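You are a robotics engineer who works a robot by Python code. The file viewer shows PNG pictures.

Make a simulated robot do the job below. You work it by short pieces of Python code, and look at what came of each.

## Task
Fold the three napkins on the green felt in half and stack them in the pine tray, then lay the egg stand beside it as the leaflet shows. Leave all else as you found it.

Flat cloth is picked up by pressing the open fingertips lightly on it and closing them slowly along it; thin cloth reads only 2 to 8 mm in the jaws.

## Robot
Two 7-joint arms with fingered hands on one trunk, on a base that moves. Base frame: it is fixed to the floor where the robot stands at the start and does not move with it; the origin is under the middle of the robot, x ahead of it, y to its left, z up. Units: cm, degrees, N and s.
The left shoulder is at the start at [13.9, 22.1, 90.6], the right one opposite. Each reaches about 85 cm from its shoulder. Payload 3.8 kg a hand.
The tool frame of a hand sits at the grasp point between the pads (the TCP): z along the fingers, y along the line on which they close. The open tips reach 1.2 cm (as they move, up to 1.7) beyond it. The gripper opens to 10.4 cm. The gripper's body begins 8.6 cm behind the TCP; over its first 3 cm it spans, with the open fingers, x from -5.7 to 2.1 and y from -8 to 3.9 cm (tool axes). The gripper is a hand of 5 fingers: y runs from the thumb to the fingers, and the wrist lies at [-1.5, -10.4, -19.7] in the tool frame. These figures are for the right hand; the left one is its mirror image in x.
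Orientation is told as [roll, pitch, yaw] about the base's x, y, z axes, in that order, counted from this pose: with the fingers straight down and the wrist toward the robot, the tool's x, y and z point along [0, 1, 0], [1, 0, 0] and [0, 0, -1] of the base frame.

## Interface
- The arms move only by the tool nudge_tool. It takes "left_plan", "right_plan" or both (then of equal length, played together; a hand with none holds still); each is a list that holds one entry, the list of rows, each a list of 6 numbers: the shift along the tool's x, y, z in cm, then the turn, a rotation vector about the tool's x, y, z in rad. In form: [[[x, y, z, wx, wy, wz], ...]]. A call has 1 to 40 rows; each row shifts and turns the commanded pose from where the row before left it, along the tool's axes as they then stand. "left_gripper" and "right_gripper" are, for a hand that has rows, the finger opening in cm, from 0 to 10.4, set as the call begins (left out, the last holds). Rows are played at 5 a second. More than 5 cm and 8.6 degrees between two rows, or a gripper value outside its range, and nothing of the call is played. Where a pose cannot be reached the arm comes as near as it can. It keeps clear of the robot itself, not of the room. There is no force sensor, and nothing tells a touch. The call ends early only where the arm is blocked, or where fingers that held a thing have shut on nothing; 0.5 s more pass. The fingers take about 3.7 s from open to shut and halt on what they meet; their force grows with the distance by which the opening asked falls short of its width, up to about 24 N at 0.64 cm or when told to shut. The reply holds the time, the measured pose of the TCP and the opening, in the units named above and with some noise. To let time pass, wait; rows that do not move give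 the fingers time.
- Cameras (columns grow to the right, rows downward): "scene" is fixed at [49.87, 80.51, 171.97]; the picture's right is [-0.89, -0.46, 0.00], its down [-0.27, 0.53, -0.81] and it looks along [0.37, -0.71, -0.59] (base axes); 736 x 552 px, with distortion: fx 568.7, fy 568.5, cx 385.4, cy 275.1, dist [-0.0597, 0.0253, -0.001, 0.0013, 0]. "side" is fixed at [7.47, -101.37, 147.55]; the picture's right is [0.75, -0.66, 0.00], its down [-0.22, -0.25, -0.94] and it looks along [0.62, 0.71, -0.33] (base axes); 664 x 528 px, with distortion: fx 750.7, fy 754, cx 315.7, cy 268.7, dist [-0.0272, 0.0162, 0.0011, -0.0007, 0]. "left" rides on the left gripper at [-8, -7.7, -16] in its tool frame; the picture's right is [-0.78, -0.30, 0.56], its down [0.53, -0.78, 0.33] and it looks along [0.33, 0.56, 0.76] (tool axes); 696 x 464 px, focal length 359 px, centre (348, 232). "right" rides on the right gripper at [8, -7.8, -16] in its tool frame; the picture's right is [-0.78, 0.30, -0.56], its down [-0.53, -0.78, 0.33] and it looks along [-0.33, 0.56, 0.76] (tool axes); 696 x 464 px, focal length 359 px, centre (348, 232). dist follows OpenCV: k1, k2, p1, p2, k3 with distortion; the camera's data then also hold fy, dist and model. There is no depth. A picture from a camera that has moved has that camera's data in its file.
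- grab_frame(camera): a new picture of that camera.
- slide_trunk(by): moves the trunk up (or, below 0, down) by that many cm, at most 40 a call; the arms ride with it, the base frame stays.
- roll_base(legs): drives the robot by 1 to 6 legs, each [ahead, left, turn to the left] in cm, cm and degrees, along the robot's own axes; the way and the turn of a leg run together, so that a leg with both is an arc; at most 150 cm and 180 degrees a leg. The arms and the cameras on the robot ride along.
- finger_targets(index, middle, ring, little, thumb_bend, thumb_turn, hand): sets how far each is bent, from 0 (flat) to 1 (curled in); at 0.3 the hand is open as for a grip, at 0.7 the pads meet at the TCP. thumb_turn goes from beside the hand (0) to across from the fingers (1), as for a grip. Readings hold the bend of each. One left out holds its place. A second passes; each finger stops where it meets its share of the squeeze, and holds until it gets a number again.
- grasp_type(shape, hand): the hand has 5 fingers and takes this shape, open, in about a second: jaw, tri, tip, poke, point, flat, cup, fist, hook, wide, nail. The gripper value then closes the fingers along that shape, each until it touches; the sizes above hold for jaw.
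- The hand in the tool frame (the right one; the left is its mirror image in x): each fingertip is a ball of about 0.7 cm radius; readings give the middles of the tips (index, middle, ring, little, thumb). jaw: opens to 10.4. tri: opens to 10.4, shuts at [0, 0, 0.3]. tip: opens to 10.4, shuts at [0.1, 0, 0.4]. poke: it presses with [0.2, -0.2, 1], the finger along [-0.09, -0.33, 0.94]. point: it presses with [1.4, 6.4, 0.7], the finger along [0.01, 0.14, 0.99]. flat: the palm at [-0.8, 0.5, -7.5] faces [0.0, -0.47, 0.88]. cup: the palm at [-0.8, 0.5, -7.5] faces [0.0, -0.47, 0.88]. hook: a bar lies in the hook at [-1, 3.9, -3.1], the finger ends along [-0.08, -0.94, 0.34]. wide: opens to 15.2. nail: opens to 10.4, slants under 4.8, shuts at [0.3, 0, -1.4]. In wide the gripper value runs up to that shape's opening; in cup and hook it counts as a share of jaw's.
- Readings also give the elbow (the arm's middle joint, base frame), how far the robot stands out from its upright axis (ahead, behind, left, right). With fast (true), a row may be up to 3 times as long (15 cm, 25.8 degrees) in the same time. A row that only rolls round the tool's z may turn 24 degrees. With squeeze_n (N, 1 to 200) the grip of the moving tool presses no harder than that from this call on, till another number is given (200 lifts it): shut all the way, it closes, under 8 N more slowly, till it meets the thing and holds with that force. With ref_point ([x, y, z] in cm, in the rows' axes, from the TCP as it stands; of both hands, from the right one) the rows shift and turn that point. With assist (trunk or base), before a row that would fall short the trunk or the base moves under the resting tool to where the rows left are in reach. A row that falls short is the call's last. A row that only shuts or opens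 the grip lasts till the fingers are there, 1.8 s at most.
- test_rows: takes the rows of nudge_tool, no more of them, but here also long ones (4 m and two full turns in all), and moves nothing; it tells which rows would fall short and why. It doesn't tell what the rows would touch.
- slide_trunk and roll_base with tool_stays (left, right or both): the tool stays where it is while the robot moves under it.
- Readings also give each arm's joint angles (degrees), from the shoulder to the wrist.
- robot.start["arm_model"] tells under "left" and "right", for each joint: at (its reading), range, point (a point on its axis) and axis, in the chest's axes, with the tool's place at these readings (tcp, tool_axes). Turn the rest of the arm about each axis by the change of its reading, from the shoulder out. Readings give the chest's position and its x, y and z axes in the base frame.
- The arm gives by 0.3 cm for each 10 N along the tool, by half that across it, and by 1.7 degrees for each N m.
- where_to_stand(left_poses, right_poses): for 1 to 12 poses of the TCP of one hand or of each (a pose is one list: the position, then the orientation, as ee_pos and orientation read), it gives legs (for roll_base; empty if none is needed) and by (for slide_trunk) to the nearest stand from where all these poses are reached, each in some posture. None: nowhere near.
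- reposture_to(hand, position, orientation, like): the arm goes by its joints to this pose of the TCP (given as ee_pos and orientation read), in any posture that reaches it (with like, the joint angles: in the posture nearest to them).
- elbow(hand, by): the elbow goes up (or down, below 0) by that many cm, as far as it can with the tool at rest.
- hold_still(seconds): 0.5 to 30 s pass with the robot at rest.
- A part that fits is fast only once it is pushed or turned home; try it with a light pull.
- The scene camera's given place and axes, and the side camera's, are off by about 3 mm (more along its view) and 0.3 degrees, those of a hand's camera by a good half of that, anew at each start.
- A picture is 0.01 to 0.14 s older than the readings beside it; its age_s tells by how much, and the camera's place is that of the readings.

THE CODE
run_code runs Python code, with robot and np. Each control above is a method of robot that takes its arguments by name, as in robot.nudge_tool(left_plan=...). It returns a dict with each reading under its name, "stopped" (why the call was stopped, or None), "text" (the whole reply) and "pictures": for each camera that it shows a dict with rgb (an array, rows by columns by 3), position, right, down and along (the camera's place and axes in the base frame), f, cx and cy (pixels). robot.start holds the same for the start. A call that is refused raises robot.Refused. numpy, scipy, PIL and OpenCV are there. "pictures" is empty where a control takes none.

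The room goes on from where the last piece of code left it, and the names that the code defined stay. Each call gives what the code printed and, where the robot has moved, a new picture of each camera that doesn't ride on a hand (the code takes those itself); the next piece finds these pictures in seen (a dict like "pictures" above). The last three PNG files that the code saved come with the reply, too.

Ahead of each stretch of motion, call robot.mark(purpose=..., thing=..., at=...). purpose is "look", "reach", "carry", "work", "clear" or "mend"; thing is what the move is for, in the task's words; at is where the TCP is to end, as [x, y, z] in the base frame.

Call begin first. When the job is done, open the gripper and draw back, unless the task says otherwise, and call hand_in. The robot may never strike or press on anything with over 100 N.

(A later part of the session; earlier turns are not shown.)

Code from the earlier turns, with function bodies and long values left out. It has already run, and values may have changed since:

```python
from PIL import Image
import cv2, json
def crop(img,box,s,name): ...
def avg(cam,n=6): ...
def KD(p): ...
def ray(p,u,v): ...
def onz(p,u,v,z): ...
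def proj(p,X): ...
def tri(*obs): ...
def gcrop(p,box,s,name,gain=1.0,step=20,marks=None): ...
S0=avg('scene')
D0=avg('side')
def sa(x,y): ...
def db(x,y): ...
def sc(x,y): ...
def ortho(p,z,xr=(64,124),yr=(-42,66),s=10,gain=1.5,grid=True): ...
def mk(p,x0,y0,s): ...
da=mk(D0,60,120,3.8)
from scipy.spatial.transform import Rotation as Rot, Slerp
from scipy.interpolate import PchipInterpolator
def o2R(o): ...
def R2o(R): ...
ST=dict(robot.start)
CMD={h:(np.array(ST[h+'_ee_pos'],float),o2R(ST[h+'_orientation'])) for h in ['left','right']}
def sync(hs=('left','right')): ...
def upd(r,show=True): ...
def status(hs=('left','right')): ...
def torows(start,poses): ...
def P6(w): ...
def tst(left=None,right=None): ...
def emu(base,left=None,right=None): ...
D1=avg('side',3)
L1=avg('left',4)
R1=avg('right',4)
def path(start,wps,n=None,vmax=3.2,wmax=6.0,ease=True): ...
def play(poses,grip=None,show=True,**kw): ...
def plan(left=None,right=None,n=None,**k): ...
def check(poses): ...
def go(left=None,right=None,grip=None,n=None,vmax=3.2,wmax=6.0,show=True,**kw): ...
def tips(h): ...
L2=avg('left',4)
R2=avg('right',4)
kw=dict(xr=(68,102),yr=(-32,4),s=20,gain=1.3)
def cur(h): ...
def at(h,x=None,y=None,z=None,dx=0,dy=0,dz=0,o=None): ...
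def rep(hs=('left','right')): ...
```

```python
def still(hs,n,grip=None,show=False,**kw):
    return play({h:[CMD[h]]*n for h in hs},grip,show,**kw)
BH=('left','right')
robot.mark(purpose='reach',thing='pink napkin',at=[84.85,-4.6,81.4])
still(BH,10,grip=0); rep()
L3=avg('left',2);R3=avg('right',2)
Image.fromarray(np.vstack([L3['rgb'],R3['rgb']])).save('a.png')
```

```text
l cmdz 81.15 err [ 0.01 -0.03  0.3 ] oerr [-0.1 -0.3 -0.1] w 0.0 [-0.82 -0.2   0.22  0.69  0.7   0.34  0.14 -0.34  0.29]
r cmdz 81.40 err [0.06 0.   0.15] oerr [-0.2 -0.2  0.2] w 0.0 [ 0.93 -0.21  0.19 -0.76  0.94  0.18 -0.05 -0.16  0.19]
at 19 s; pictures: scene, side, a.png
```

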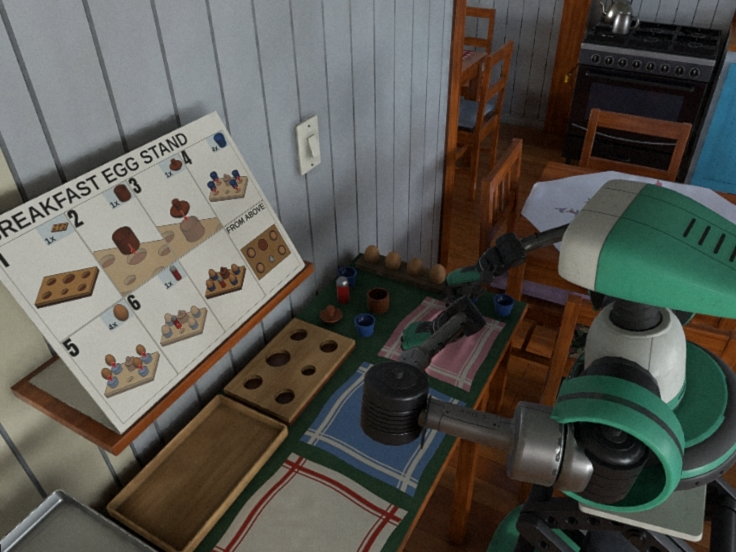

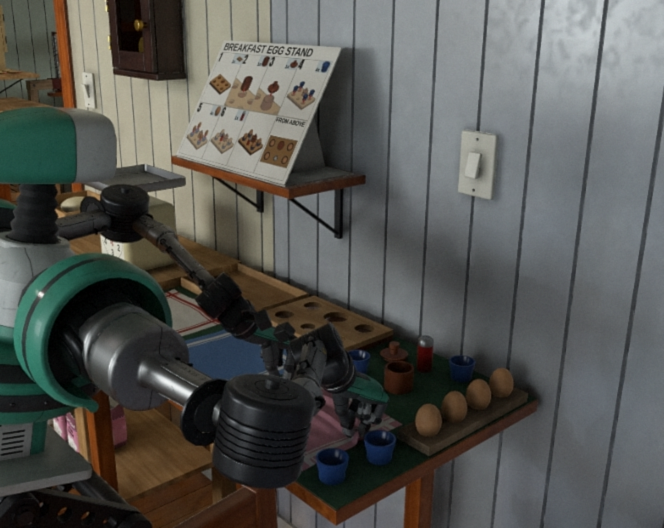

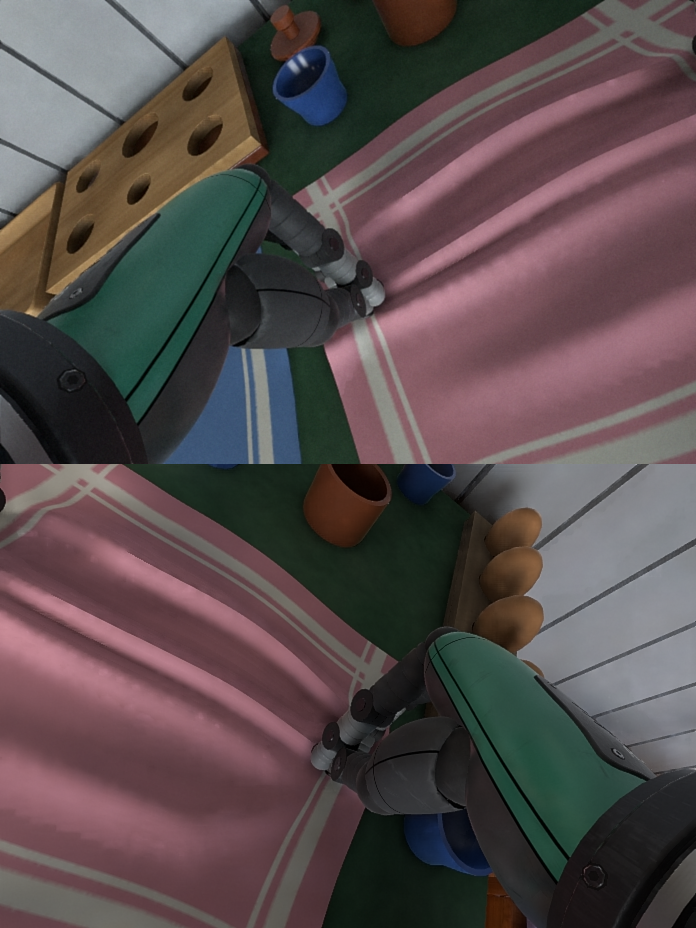

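```python
S3=avg('scene',3);D3=avg('side',3)
kw=dict(xr=(68,102),yr=(-32,4),s=20,gain=1.3)
Image.fromarray(np.vstack([np.hstack([ortho(L3,80.4,**kw),ortho(R3,80.7,**kw)]),np.hstack([ortho(S3,80.3,**kw),ortho(D3,80.3,**kw)])])).save('a.png')
Image.fromarray(np.hstack([cv2.resize(L3['rgb'][220:380,270:430],None,fx=4,fy=4,interpolation=cv2.INTER_CUBIC),cv2.resize(R3['rgb'][220:380,266:426],None,fx=4,fy=4,interpolation=cv2.INTER_CUBIC)])).save('b.png')
```

```text
at 19 s; pictures: a.png, b.png
```

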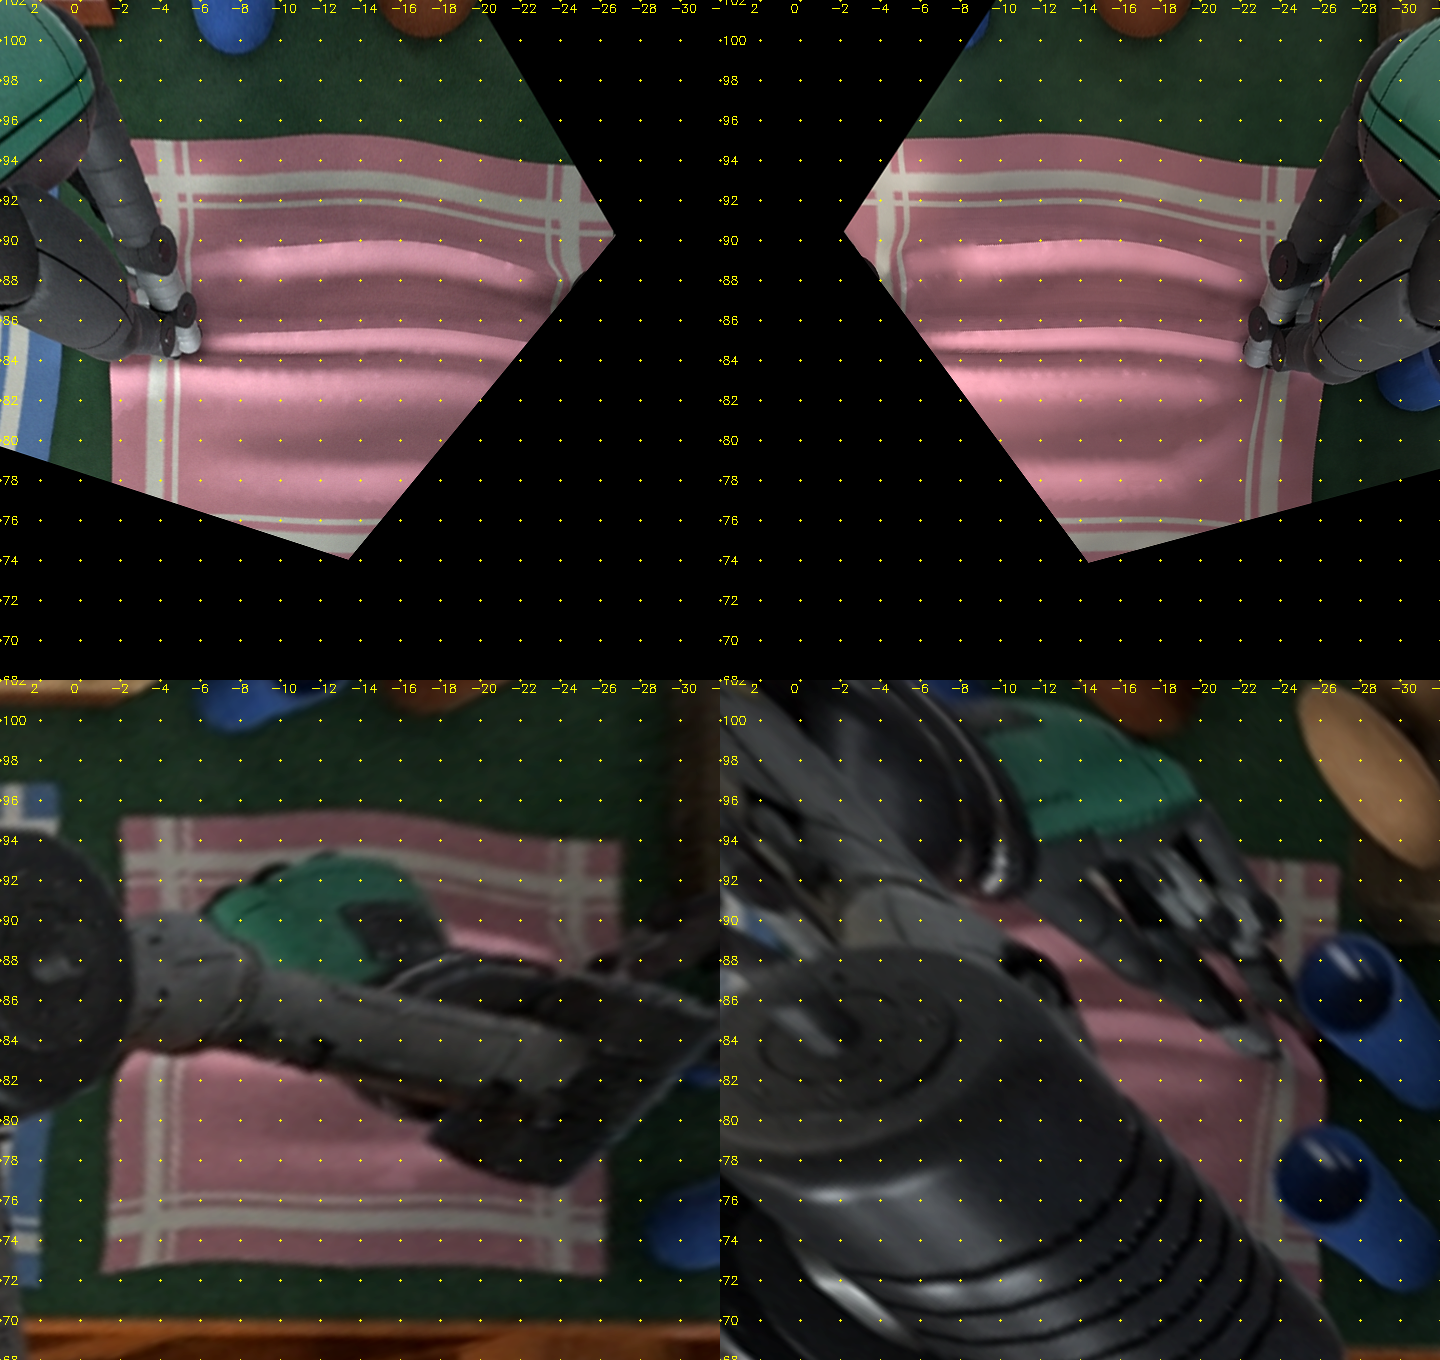

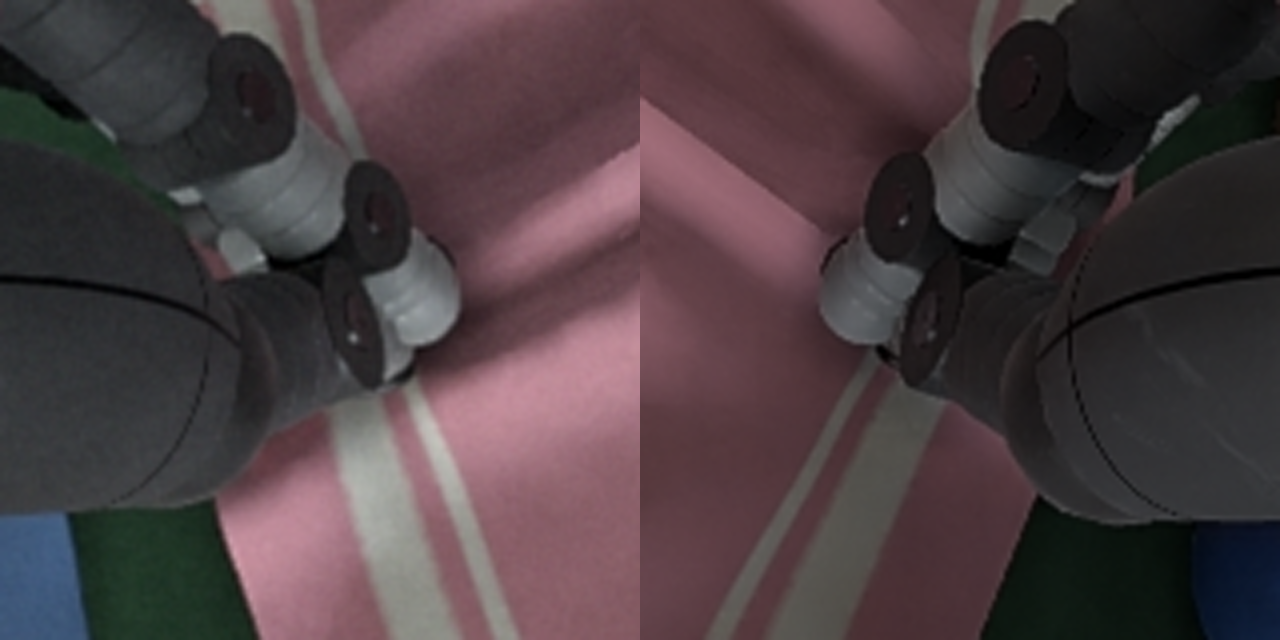

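```python
robot.mark(purpose='work',thing='pink napkin (fold)',at=[84.85,-4.6,86])
go(left=[at('left',z=85.5)],right=[at('right',z=85.75)],n=6,show=False);rep()
L4=avg('left',2);R4=avg('right',2)
Image.fromarray(np.vstack([L4['rgb'],R4['rgb']])).save('a.png')
```

```text
l cmdz 85.50 err [0.02 0.04 0.03] oerr [ 0.  -0.  -0.1] w 0.0 [-0.94 -0.21  0.3   0.72  0.88  0.42  0.21 -0.34  0.31]
r cmdz 85.75 err [ 0.06 -0.02 -0.05] oerr [-0.2  0.   0.1] w 0.0 [ 0.93 -0.21  0.19 -0.76  0.94  0.18 -0.05 -0.16  0.19]
at 22 s; pictures: scene, side, a.png
```

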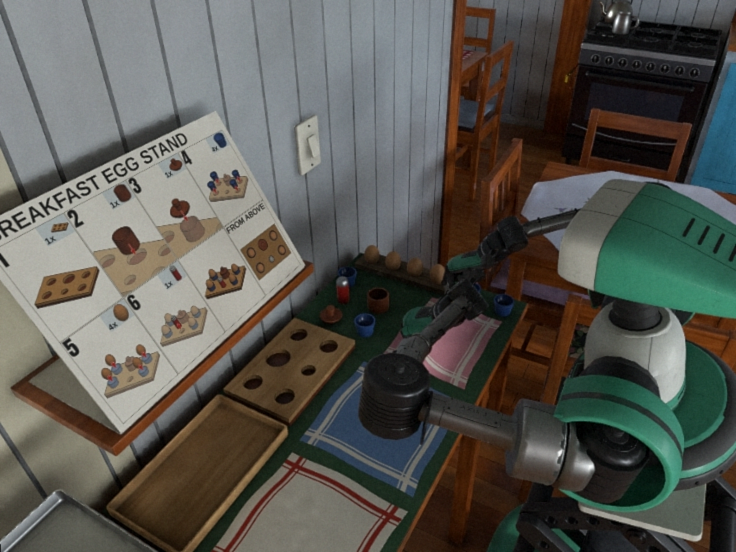

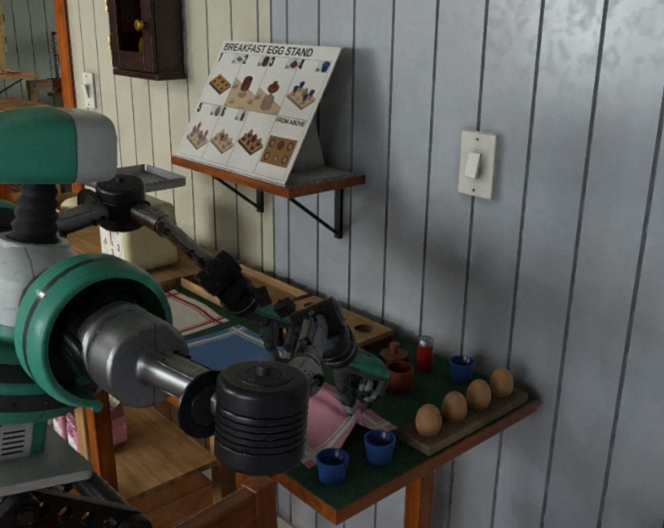

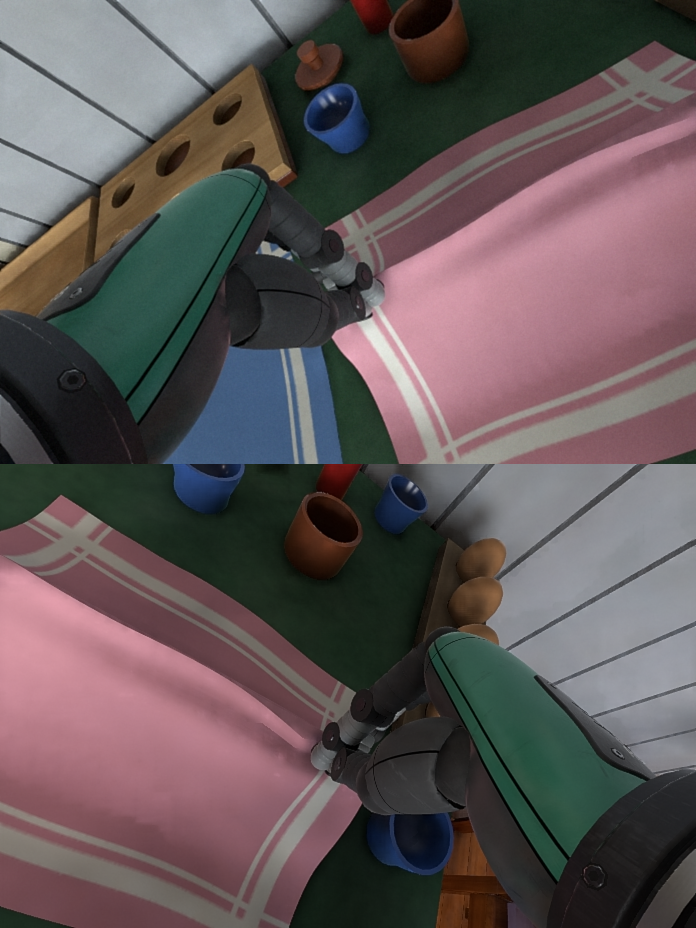

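```python
robot.mark(purpose='work',thing='pink napkin (fold)',at=[84.5,-4.6,96])
go(left=[[84.5,-4.6,96,-6,0,0]],right=[[84.5,-23.6,96.25,6,0,0]],n=9,show=False);rep()
L5=avg('left',2);R5=avg('right',2);S5=avg('scene',3);D5=avg('side',3)
Image.fromarray(np.vstack([L5['rgb'],R5['rgb']])).save('a.png')
gcrop(S5,(360,230,520,400),5,'b.png',1.8)
gcrop(D5,(240,290,420,470),5,'c.png',1.8)
```

```text
l cmdz 96.00 err [ 0.13  0.07 -0.01] oerr [ 0.  -0.2 -0.1] w 0.0 [-0.94 -0.21  0.3   0.72  0.88  0.42  0.21 -0.34  0.31]
r cmdz 96.25 err [ 0.    0.02 -0.03] oerr [0.2 0.  0.1] w 0.0 [ 0.93 -0.21  0.19 -0.76  0.94  0.18 -0.05 -0.16  0.19]
at 30 s; pictures: scene, side, a.png, b.png, c.png
```

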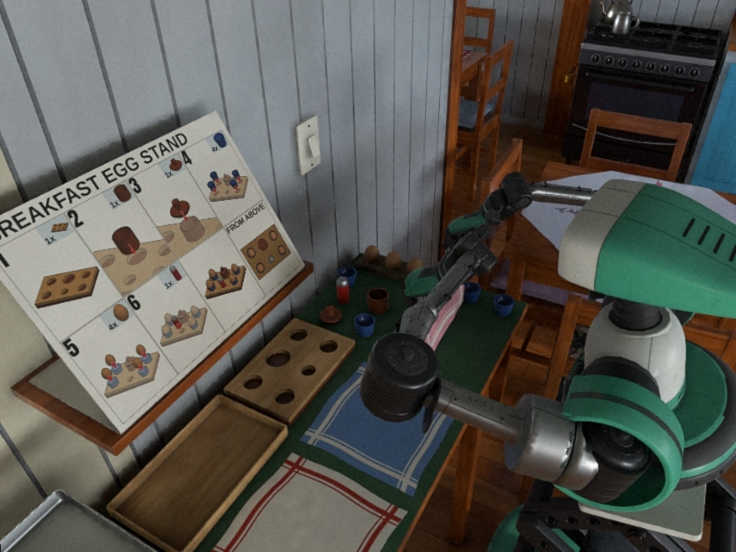

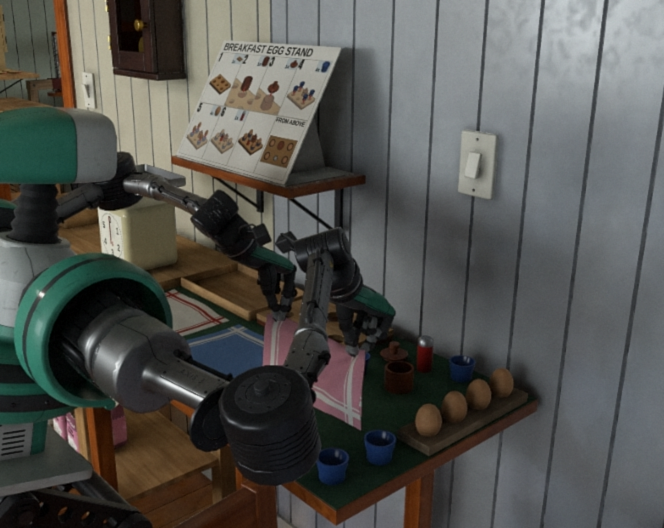

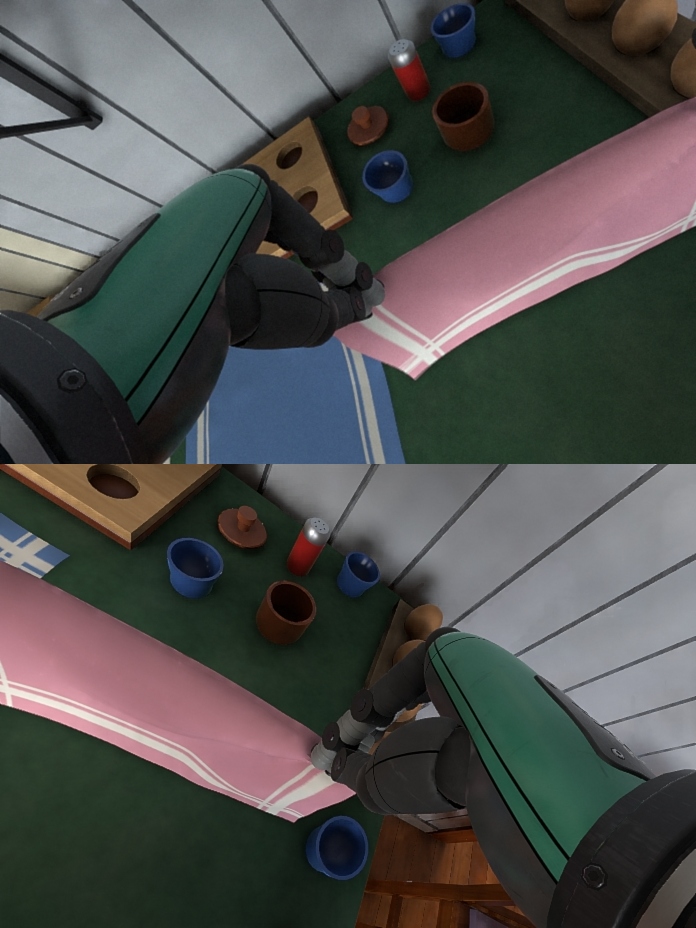

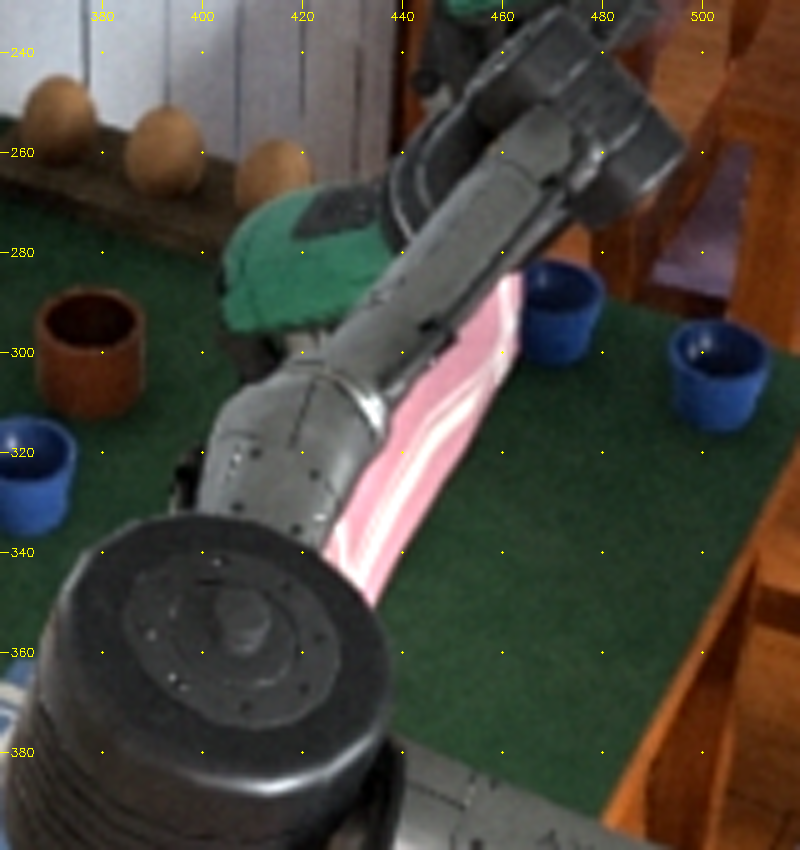

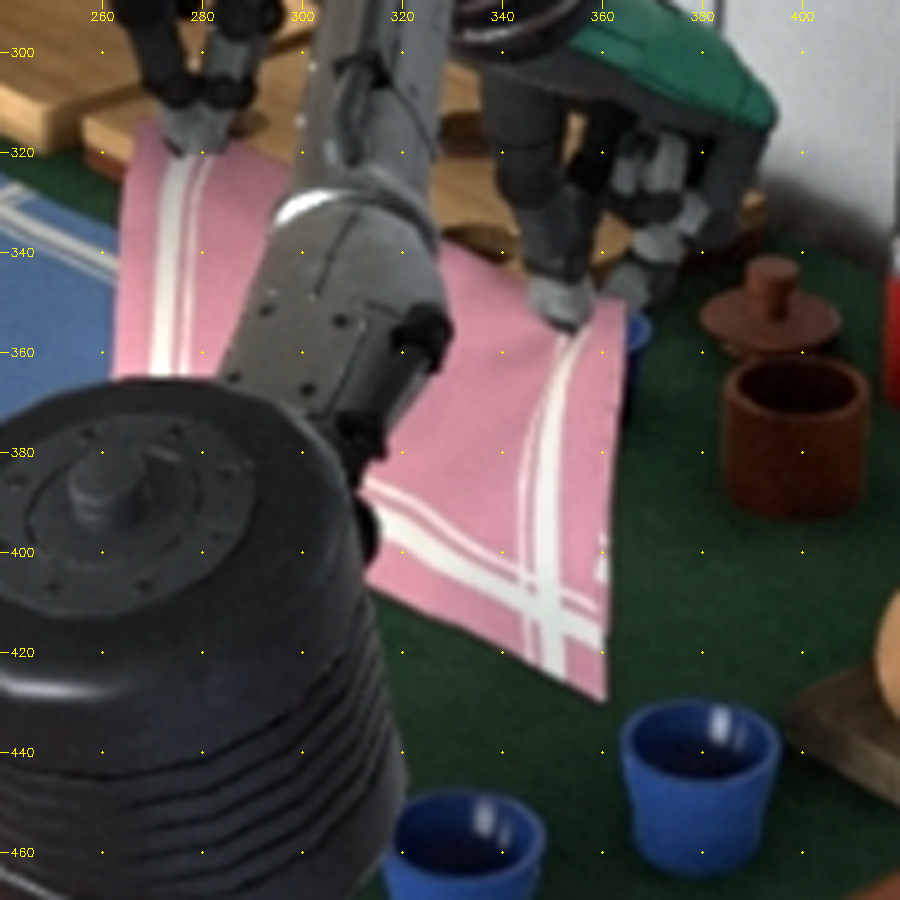

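```python
dc=mk(D5,240,290,5); sb5=mk(S5,360,230,5)
print('near half right corner',tri(dc(606,700),(R5,296,357.5)))
print('near half left corner',tri(sb5(372,612),(L5,415,379)))
def ony(p,u,v,y):
    o,d=ray(p,u,v); return o+d*(y-o[1])/d[1]
def onx(p,u,v,x):
    o,d=ray(p,u,v); return o+d*(x-o[0])/d[0]
print('top right',onx(*dc(626,300),84.5),'top left',onx(*dc(140,122),84.5))
print('near stripe at edge',onx(*dc(603,638),84.3),'far stripe',onx(*dc(602,570),84.9))
gcrop(D5,(335,335,385,440),10,'a.png',1.5,step=10)
```

```text
near half right corner (array([ 83.69, -26.43,  82.78]), [0.34, 0.34])
near half left corner (array([81.53, -3.12, 86.15]), [0.08, 0.08])
top right [ 84.5  -25.68  96.39] top left [84.5  -0.68 94.6 ]
near stripe at edge [ 84.3  -25.2   84.15] far stripe [ 84.9  -24.49  86.13]
at 30 s; pictures: a.png
```

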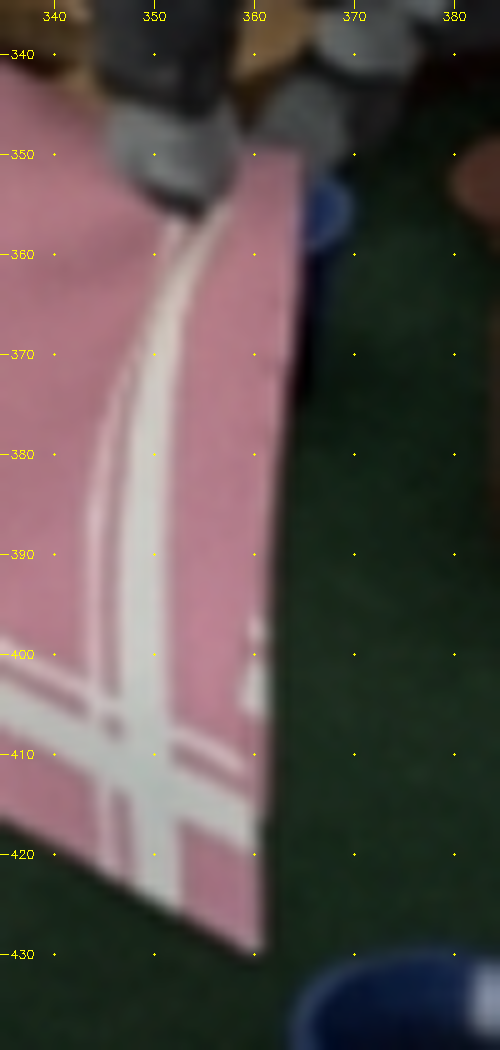

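```python
print('right bracket foot',tri(da(1057,438),(L1,200,107),(L5,95,121)))
print('left bracket foot',tri(da(760,338),(L1,45,263)))
fr=tri(da(1057,438),(L1,200,107),(L5,95,121))[0]; fl=tri(da(760,338),(L1,45,263))[0]
print('right strut top',ony(*da(880,303),fr[1]),'left strut top',ony(*da(590,222),fl[1]))
print('shelf bottom front',onx(*da(872,296),100.43))
d1=mk(D1,0,180,3)
for q in [(575,620),(490,520),(450,495),(400,478),(320,462),(300,405),(255,348),(215,340),(200,275),(150,243)]:
    print(q,[ (ony(*d1(*q),y)-np.array([42.32,-29.67,101.34]))[[0,2]] for y in (-29.5,-31.5)])
Image.fromarray(np.vstack([ortho(S0,82.7,xr=(96,122),yr=(20,62),s=20),ortho(D0,82.7,xr=(96,122),yr=(20,62),s=20)])).save('a.png')
```

```text
right bracket foot (array([119.95,  18.53,  98.3 ]), [0.12, 0.17, 0.12])
left bracket foot (array([130.99,  62.65,  93.78]), [0.02, 0.02])
right strut top [106.18  18.53 108.78] left strut top [116.46  62.65 104.59]
shelf bottom front [100.43  12.2  111.29]
(575, 620) [array([8.1 , 2.16]), array([6.9 , 3.39])]
(490, 520) [array([4.55, 7.79]), array([3.46, 8.85])]
(450, 495) [array([2.92, 9.36]), array([ 1.86, 10.39])]
(400, 478) [array([ 0.9 , 10.69]), array([-0.1 , 11.67])]
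(320, 462) [array([-2.22, 12.27]), array([-3.13, 13.21])]
(300, 405) [array([-2.77, 14.67]), array([-3.66, 15.55])]
(255, 348) [array([-4.22, 17.25]), array([-5.07, 18.06])]
(215, 340) [array([-5.64, 17.91]), array([-6.45, 18.7 ])]
(200, 275) [array([-5.91, 20.37]), array([-6.71, 21.09])]
(150, 243) [array([-7.51, 21.89]), array([-8.27, 22.57])]
at 30 s; pictures: a.png
```

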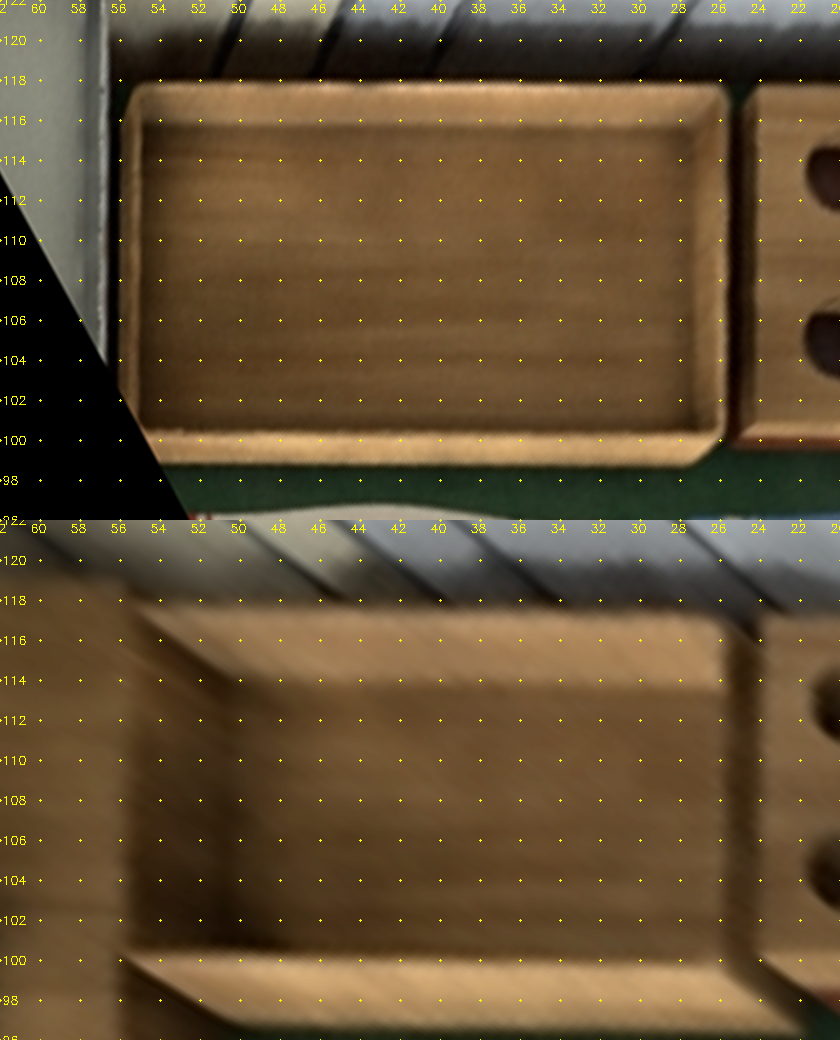

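```python
print('left bracket',onx(*da(760,338),119.9),onx(L1,45,263,119.9))
print('pan near right top',onz(*da(207,260),106.2),'pan left',onz(*da(75,206),106.2),'body near right bottom',onz(*da(275,580),82.8), onz(*da(442,540),82.8))
OUT=np.array([(1.6,0),(3.7,4.2),(4.6,8.3),(2.9,9.9),(0.7,11.2),(-2.4,12.8),(-3,15.1),(-4.5,17.7),(-5.8,20.8),(-7.3,23.2),(-10.4,24.7),(-14,24)])
def clear2d(ps,strut=True):
    best=(99,)
    for i,(p,R) in enumerate(ps):
        pts=p+np.array([[0,a,-b] for a,b in OUT])@R.T
        pts=np.vstack([pts[:-1]*(1-t)+pts[1:]*t for t in (0,.33,.66)])
        x,z=pts[:,0],pts[:,2]
        d=np.hypot(np.maximum(100.4-x,0),np.maximum(111.2-z,0))
        ds=(111.3-0.766*(x-103)-z)/1.26-0.6; ds=np.where(x>102,ds,99) if strut else d
        m=min([(d.min(),'shelf',i),(ds.min(),'strut',i),(120-x.max(),'wall',i)])
        best=min(best,m)
    return best
def lay_wps(y,sgn,dz,dx=0):
    r=-6*sgn
    return [[94+dx,y,97.6+dz,r,-28,0],[101.2+dx,y,97.3+dz,r,-38,0],[101.9+dx,y,94.8+dz,r,-36,0],[103.3+dx,y,92.8+dz,r,-33,0],[109+dx,y,88.2+dz,r,-24,0],[115.0+dx,y,83.0+dz,r,-14,0]]
st=(np.array([84.5,50.2,96]),o2R([-6,0,0]))
ps=path(st,lay_wps(50.2,1,0),n=30)
print(clear2d(ps))
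emu((38,33),left=lay_wps(50.2,1,0),right=lay_wps(31.2,-1,0.25))
print(ST['left_elbow'],ST['right_elbow'],ST['chest position'])
```

```text
left bracket [119.9   47.94  98.59] [119.9   47.02  98.6 ]
pan near right top [ 87.94  63.46 106.2 ] pan left [ 88.75  84.43 106.2 ] body near right bottom [92.46 66.79 82.8 ] [105.42  66.56  82.8 ]
(np.float64(2.420411625778854), 'wall', 29)
(38, 33) ['every row is in reach']
[72.98, 31.98, 115.28] [49.39, -47.1, 106.6] [41.36, 4.04, 108.78]
at 34 s; pictures: scene, side
```

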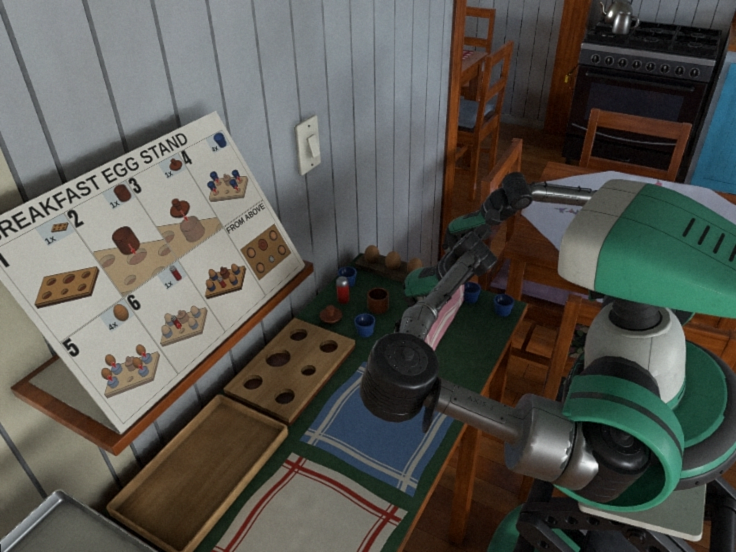

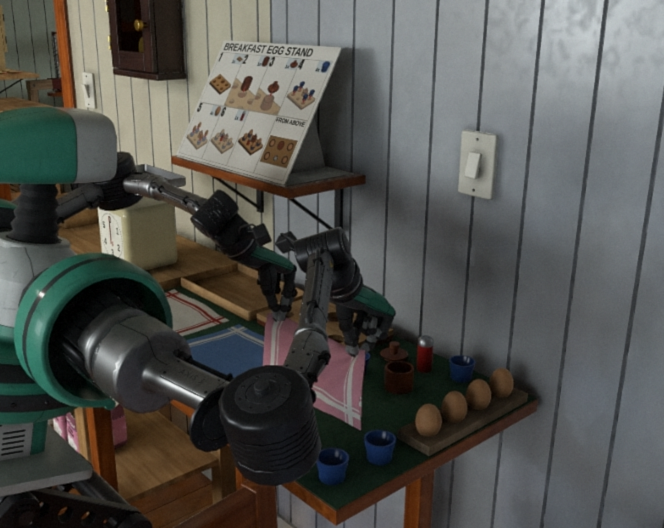

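```python
robot.mark(purpose='carry',thing='pink napkin',at=[115,50.2,83])
def drive(legs,**kw):
    r=upd(robot.roll_base(legs=legs,**kw),False); sync(); status(); return r
drive([[0,29,0]])
zl,zr=0,0.25
go(left=[[91,45,97.3,-6,-22,0],[98,50.2,97.5,-6,-35,0],[101.4,50.2,97.2,-6,-38,0]],right=[[91,26,97.55,6,-22,0],[98,31.2,97.75,6,-35,0],[101.4,31.2,97.45,6,-38,0]],vmax=2.6,wmax=4)
L6=avg('left',2);R6=avg('right',2)
Image.fromarray(np.vstack([L6['rgb'],R6['rgb']])).save('a.png')
```

```text
t 37.5 stopped None base [38.24, 33.57, -0.1]
  left [84.54 24.62 95.95] [-6.  -0.2 -0.3] w 0.0 err [0. 0. 0.] elbow [ 73.12  61.2  115.29]
  right [84.4   5.6  96.19] [6.1 0.1 0. ] w 0.0 err [0. 0. 0.] elbow [ 49.4  -17.82 106.4 ]
t 42.4 stopped None base [38.25, 33.56, -0.1]
  left [101.38  50.28  97.2 ] [ -5.9 -37.9   0.2] w 0.0 err [-0.02  0.08  0.  ] elbow [ 61.4  79.9 109. ]
  right [101.45  31.32  97.44] [  6.1 -37.8  -0.3] w 0.0 err [ 0.05  0.12 -0.01] elbow [69.01 -0.59 95.29]
at 43 s; pictures: scene, side, a.png
```

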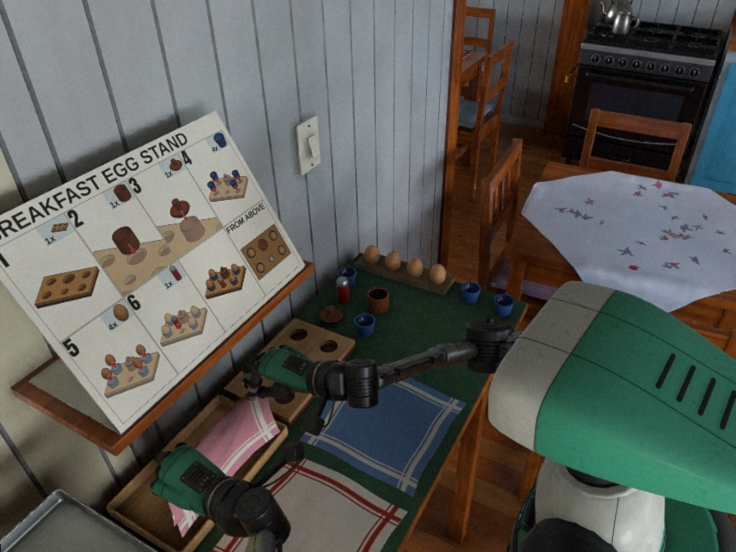

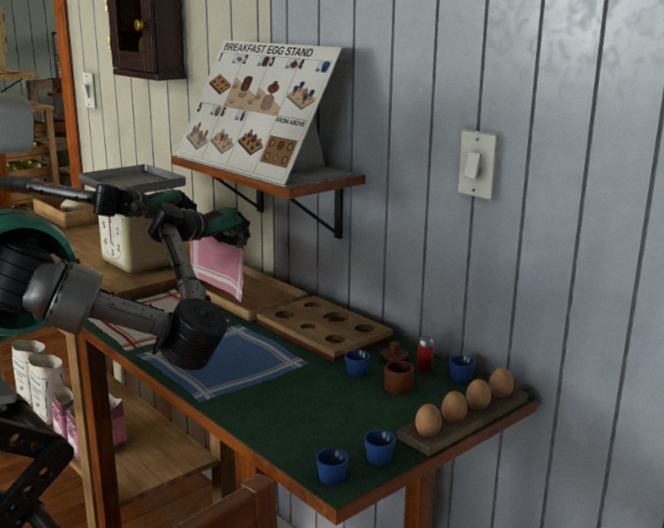

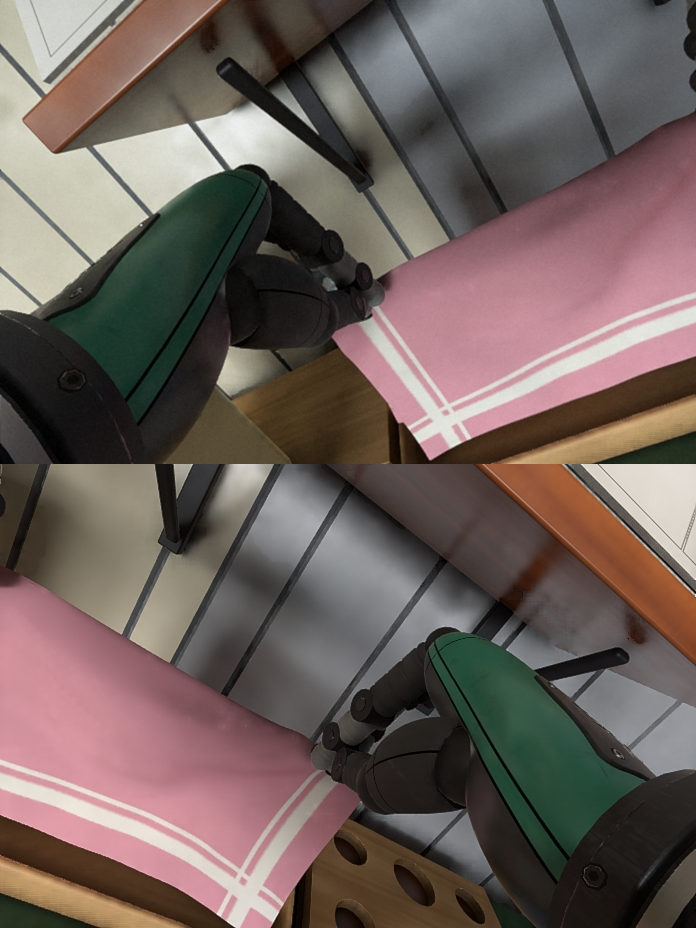

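```python
S6=avg('scene',3);D6=avg('side',3)
gcrop(S6,(140,380,310,552),5,'b.png',1.6)
gcrop(D6,(170,220,280,320),8,'c.png',1.6,step=10)
```

```text
at 43 s; pictures: b.png, c.png
```

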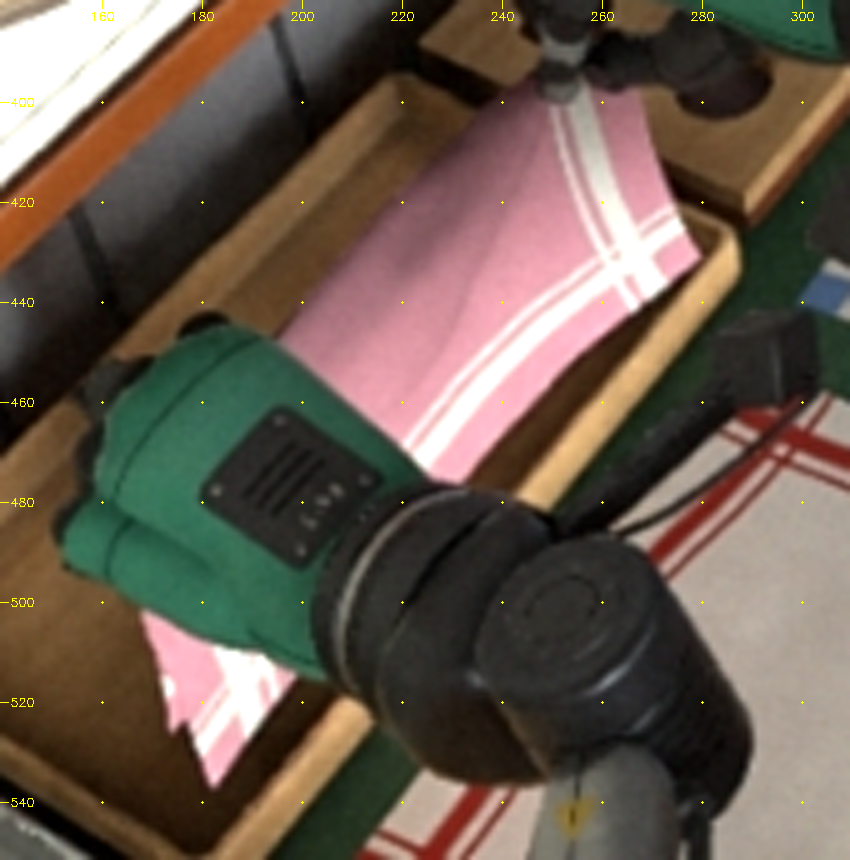

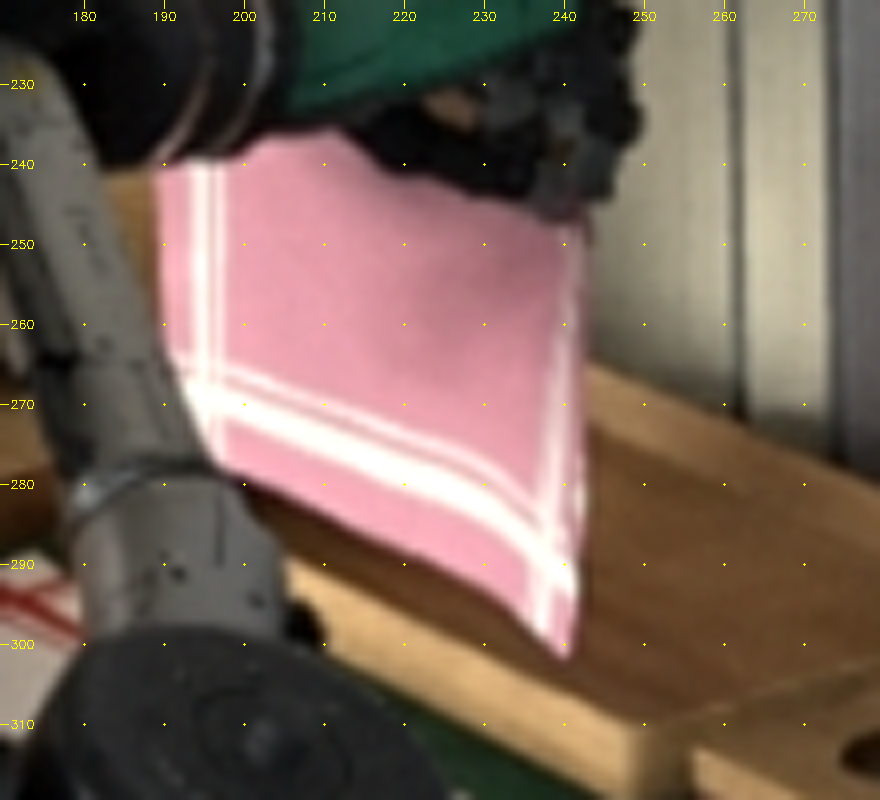

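```python
s6=mk(S6,140,380,5); d6=mk(D6,170,220,8)
print('right corner',tri(s6(701,259),d6(566,660)))
c=tri(s6(213,789),(L6,430,459));print('left corner',c)
print('far layer left corner',ony(*s6(172,733),c[0][1]))
print('left strut',tri((L6,365,183),(R6,175,85)), 'strut top', ony(L6,226,66,47.5))
```

```text
right corner (array([99.43, 28.67, 84.29]), [0.18, 0.18])
left corner (array([101.77,  53.2 ,  83.47]), [0.21, 0.21])
far layer left corner [102.68  53.2   85.83]
left strut (array([124.5 ,  49.94,  97.49]), [0.1, 0.1]) strut top [ 97.64  47.5  108.76]
at 43 s; pictures: none, as the robot has not moved
```

```python
def lay2(y,sgn,dz,xe=115.0):
    r=-6*sgn
    return [[102.3,y,95+dz,r,-36,0],[103.6,y,92.8+dz,r,-33,0],[109,y,88.3+dz,r,-24,0],[xe,y,83.0+dz,r,-14,0]]
ps=plan(left=lay2(50.2,1,0),right=lay2(31.2,-1,0.25),vmax=1.7)
print(len(ps['left']),clear2d(ps['left']),check(ps))
play(ps)
L7=avg('left',2);R7=avg('right',2);S7=avg('scene',3)
Image.fromarray(np.vstack([L7['rgb'],R7['rgb']])).save('a.png')
gcrop(S7,(100,380,310,552),5,'b.png',1.6)
```

```text
17 (np.float64(2.4204116257788684), 'wall', 16) True
t 47.1 stopped None base [38.25, 33.56, -0.1]
  left [114.95  50.2   82.98] [ -6.2 -14.2  -0.1] w 0.0 err [-0.05  0.   -0.02] elbow [ 71.69  68.19 107.7 ]
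  right [115.02  31.16  83.31] [  5.8 -14.1   0.2] w 0.0 err [ 0.02 -0.04  0.06] elbow [72.7   9.71 97.7 ]
at 48 s; pictures: scene, side, a.png, b.png
```

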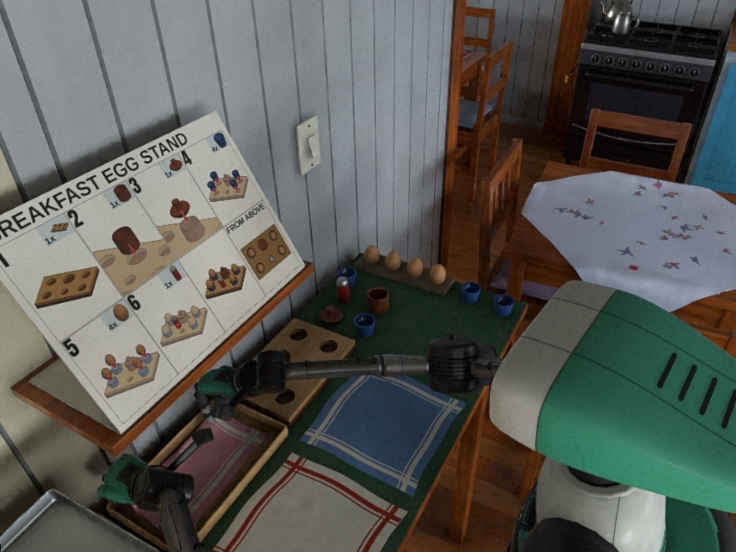

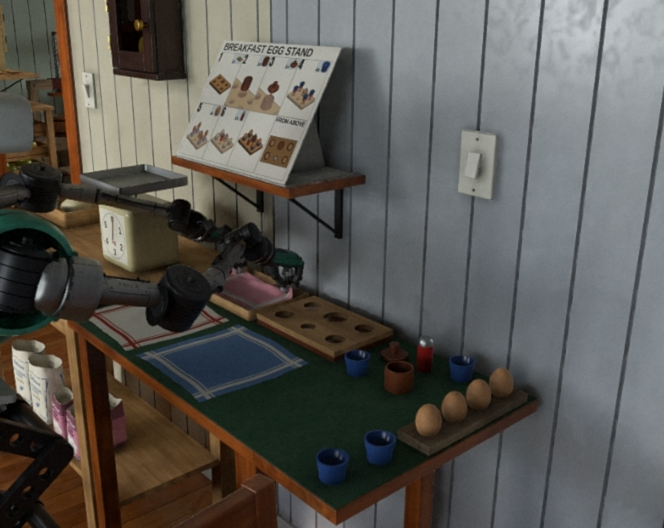

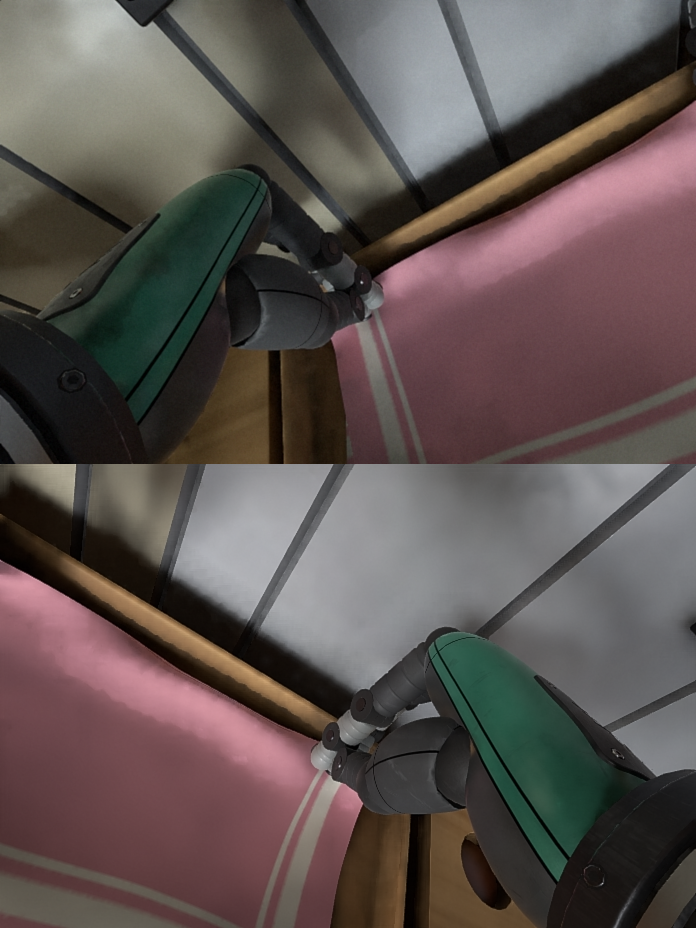

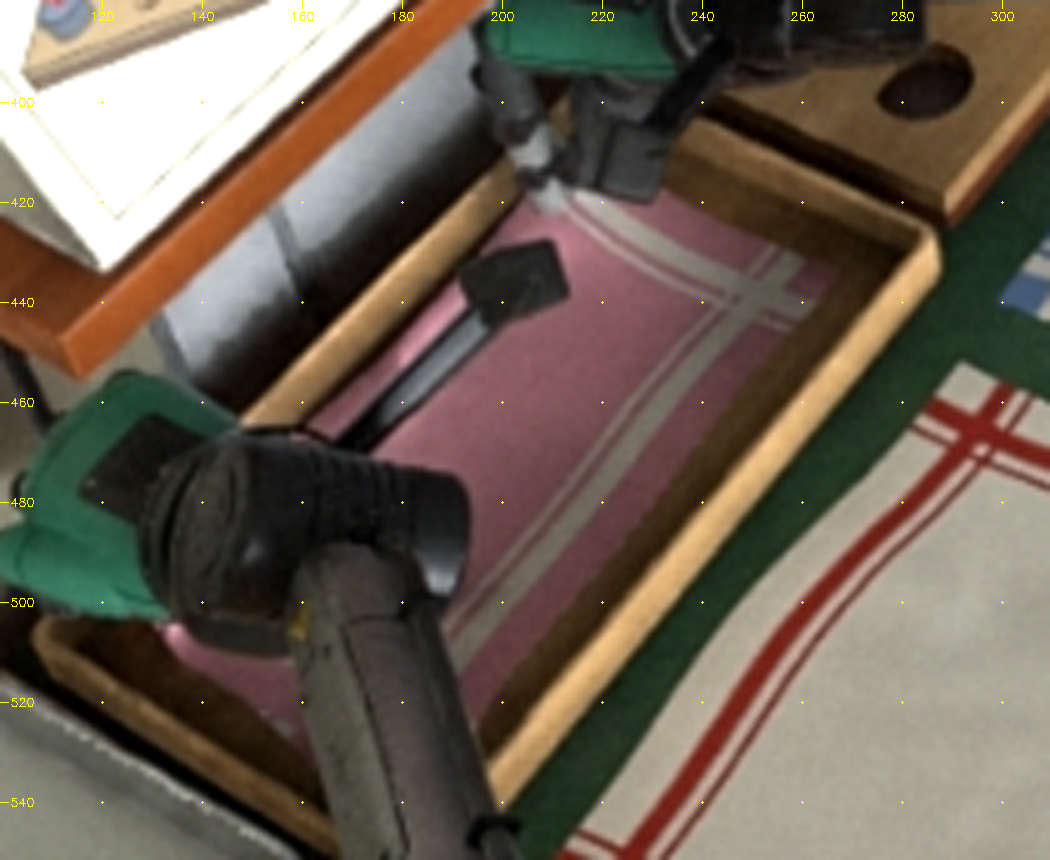

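```python
kw=dict(xr=(98,122),yr=(22,58),s=20,gain=1.6)
Image.fromarray(np.vstack([np.hstack([ortho(L7,81.0,**kw),ortho(R7,81.25,**kw)]),np.hstack([ortho(S7,81,**kw),ortho(avg('side',3),81,**kw)])])).save('a.png')
```

```text
at 48 s; pictures: a.png
```

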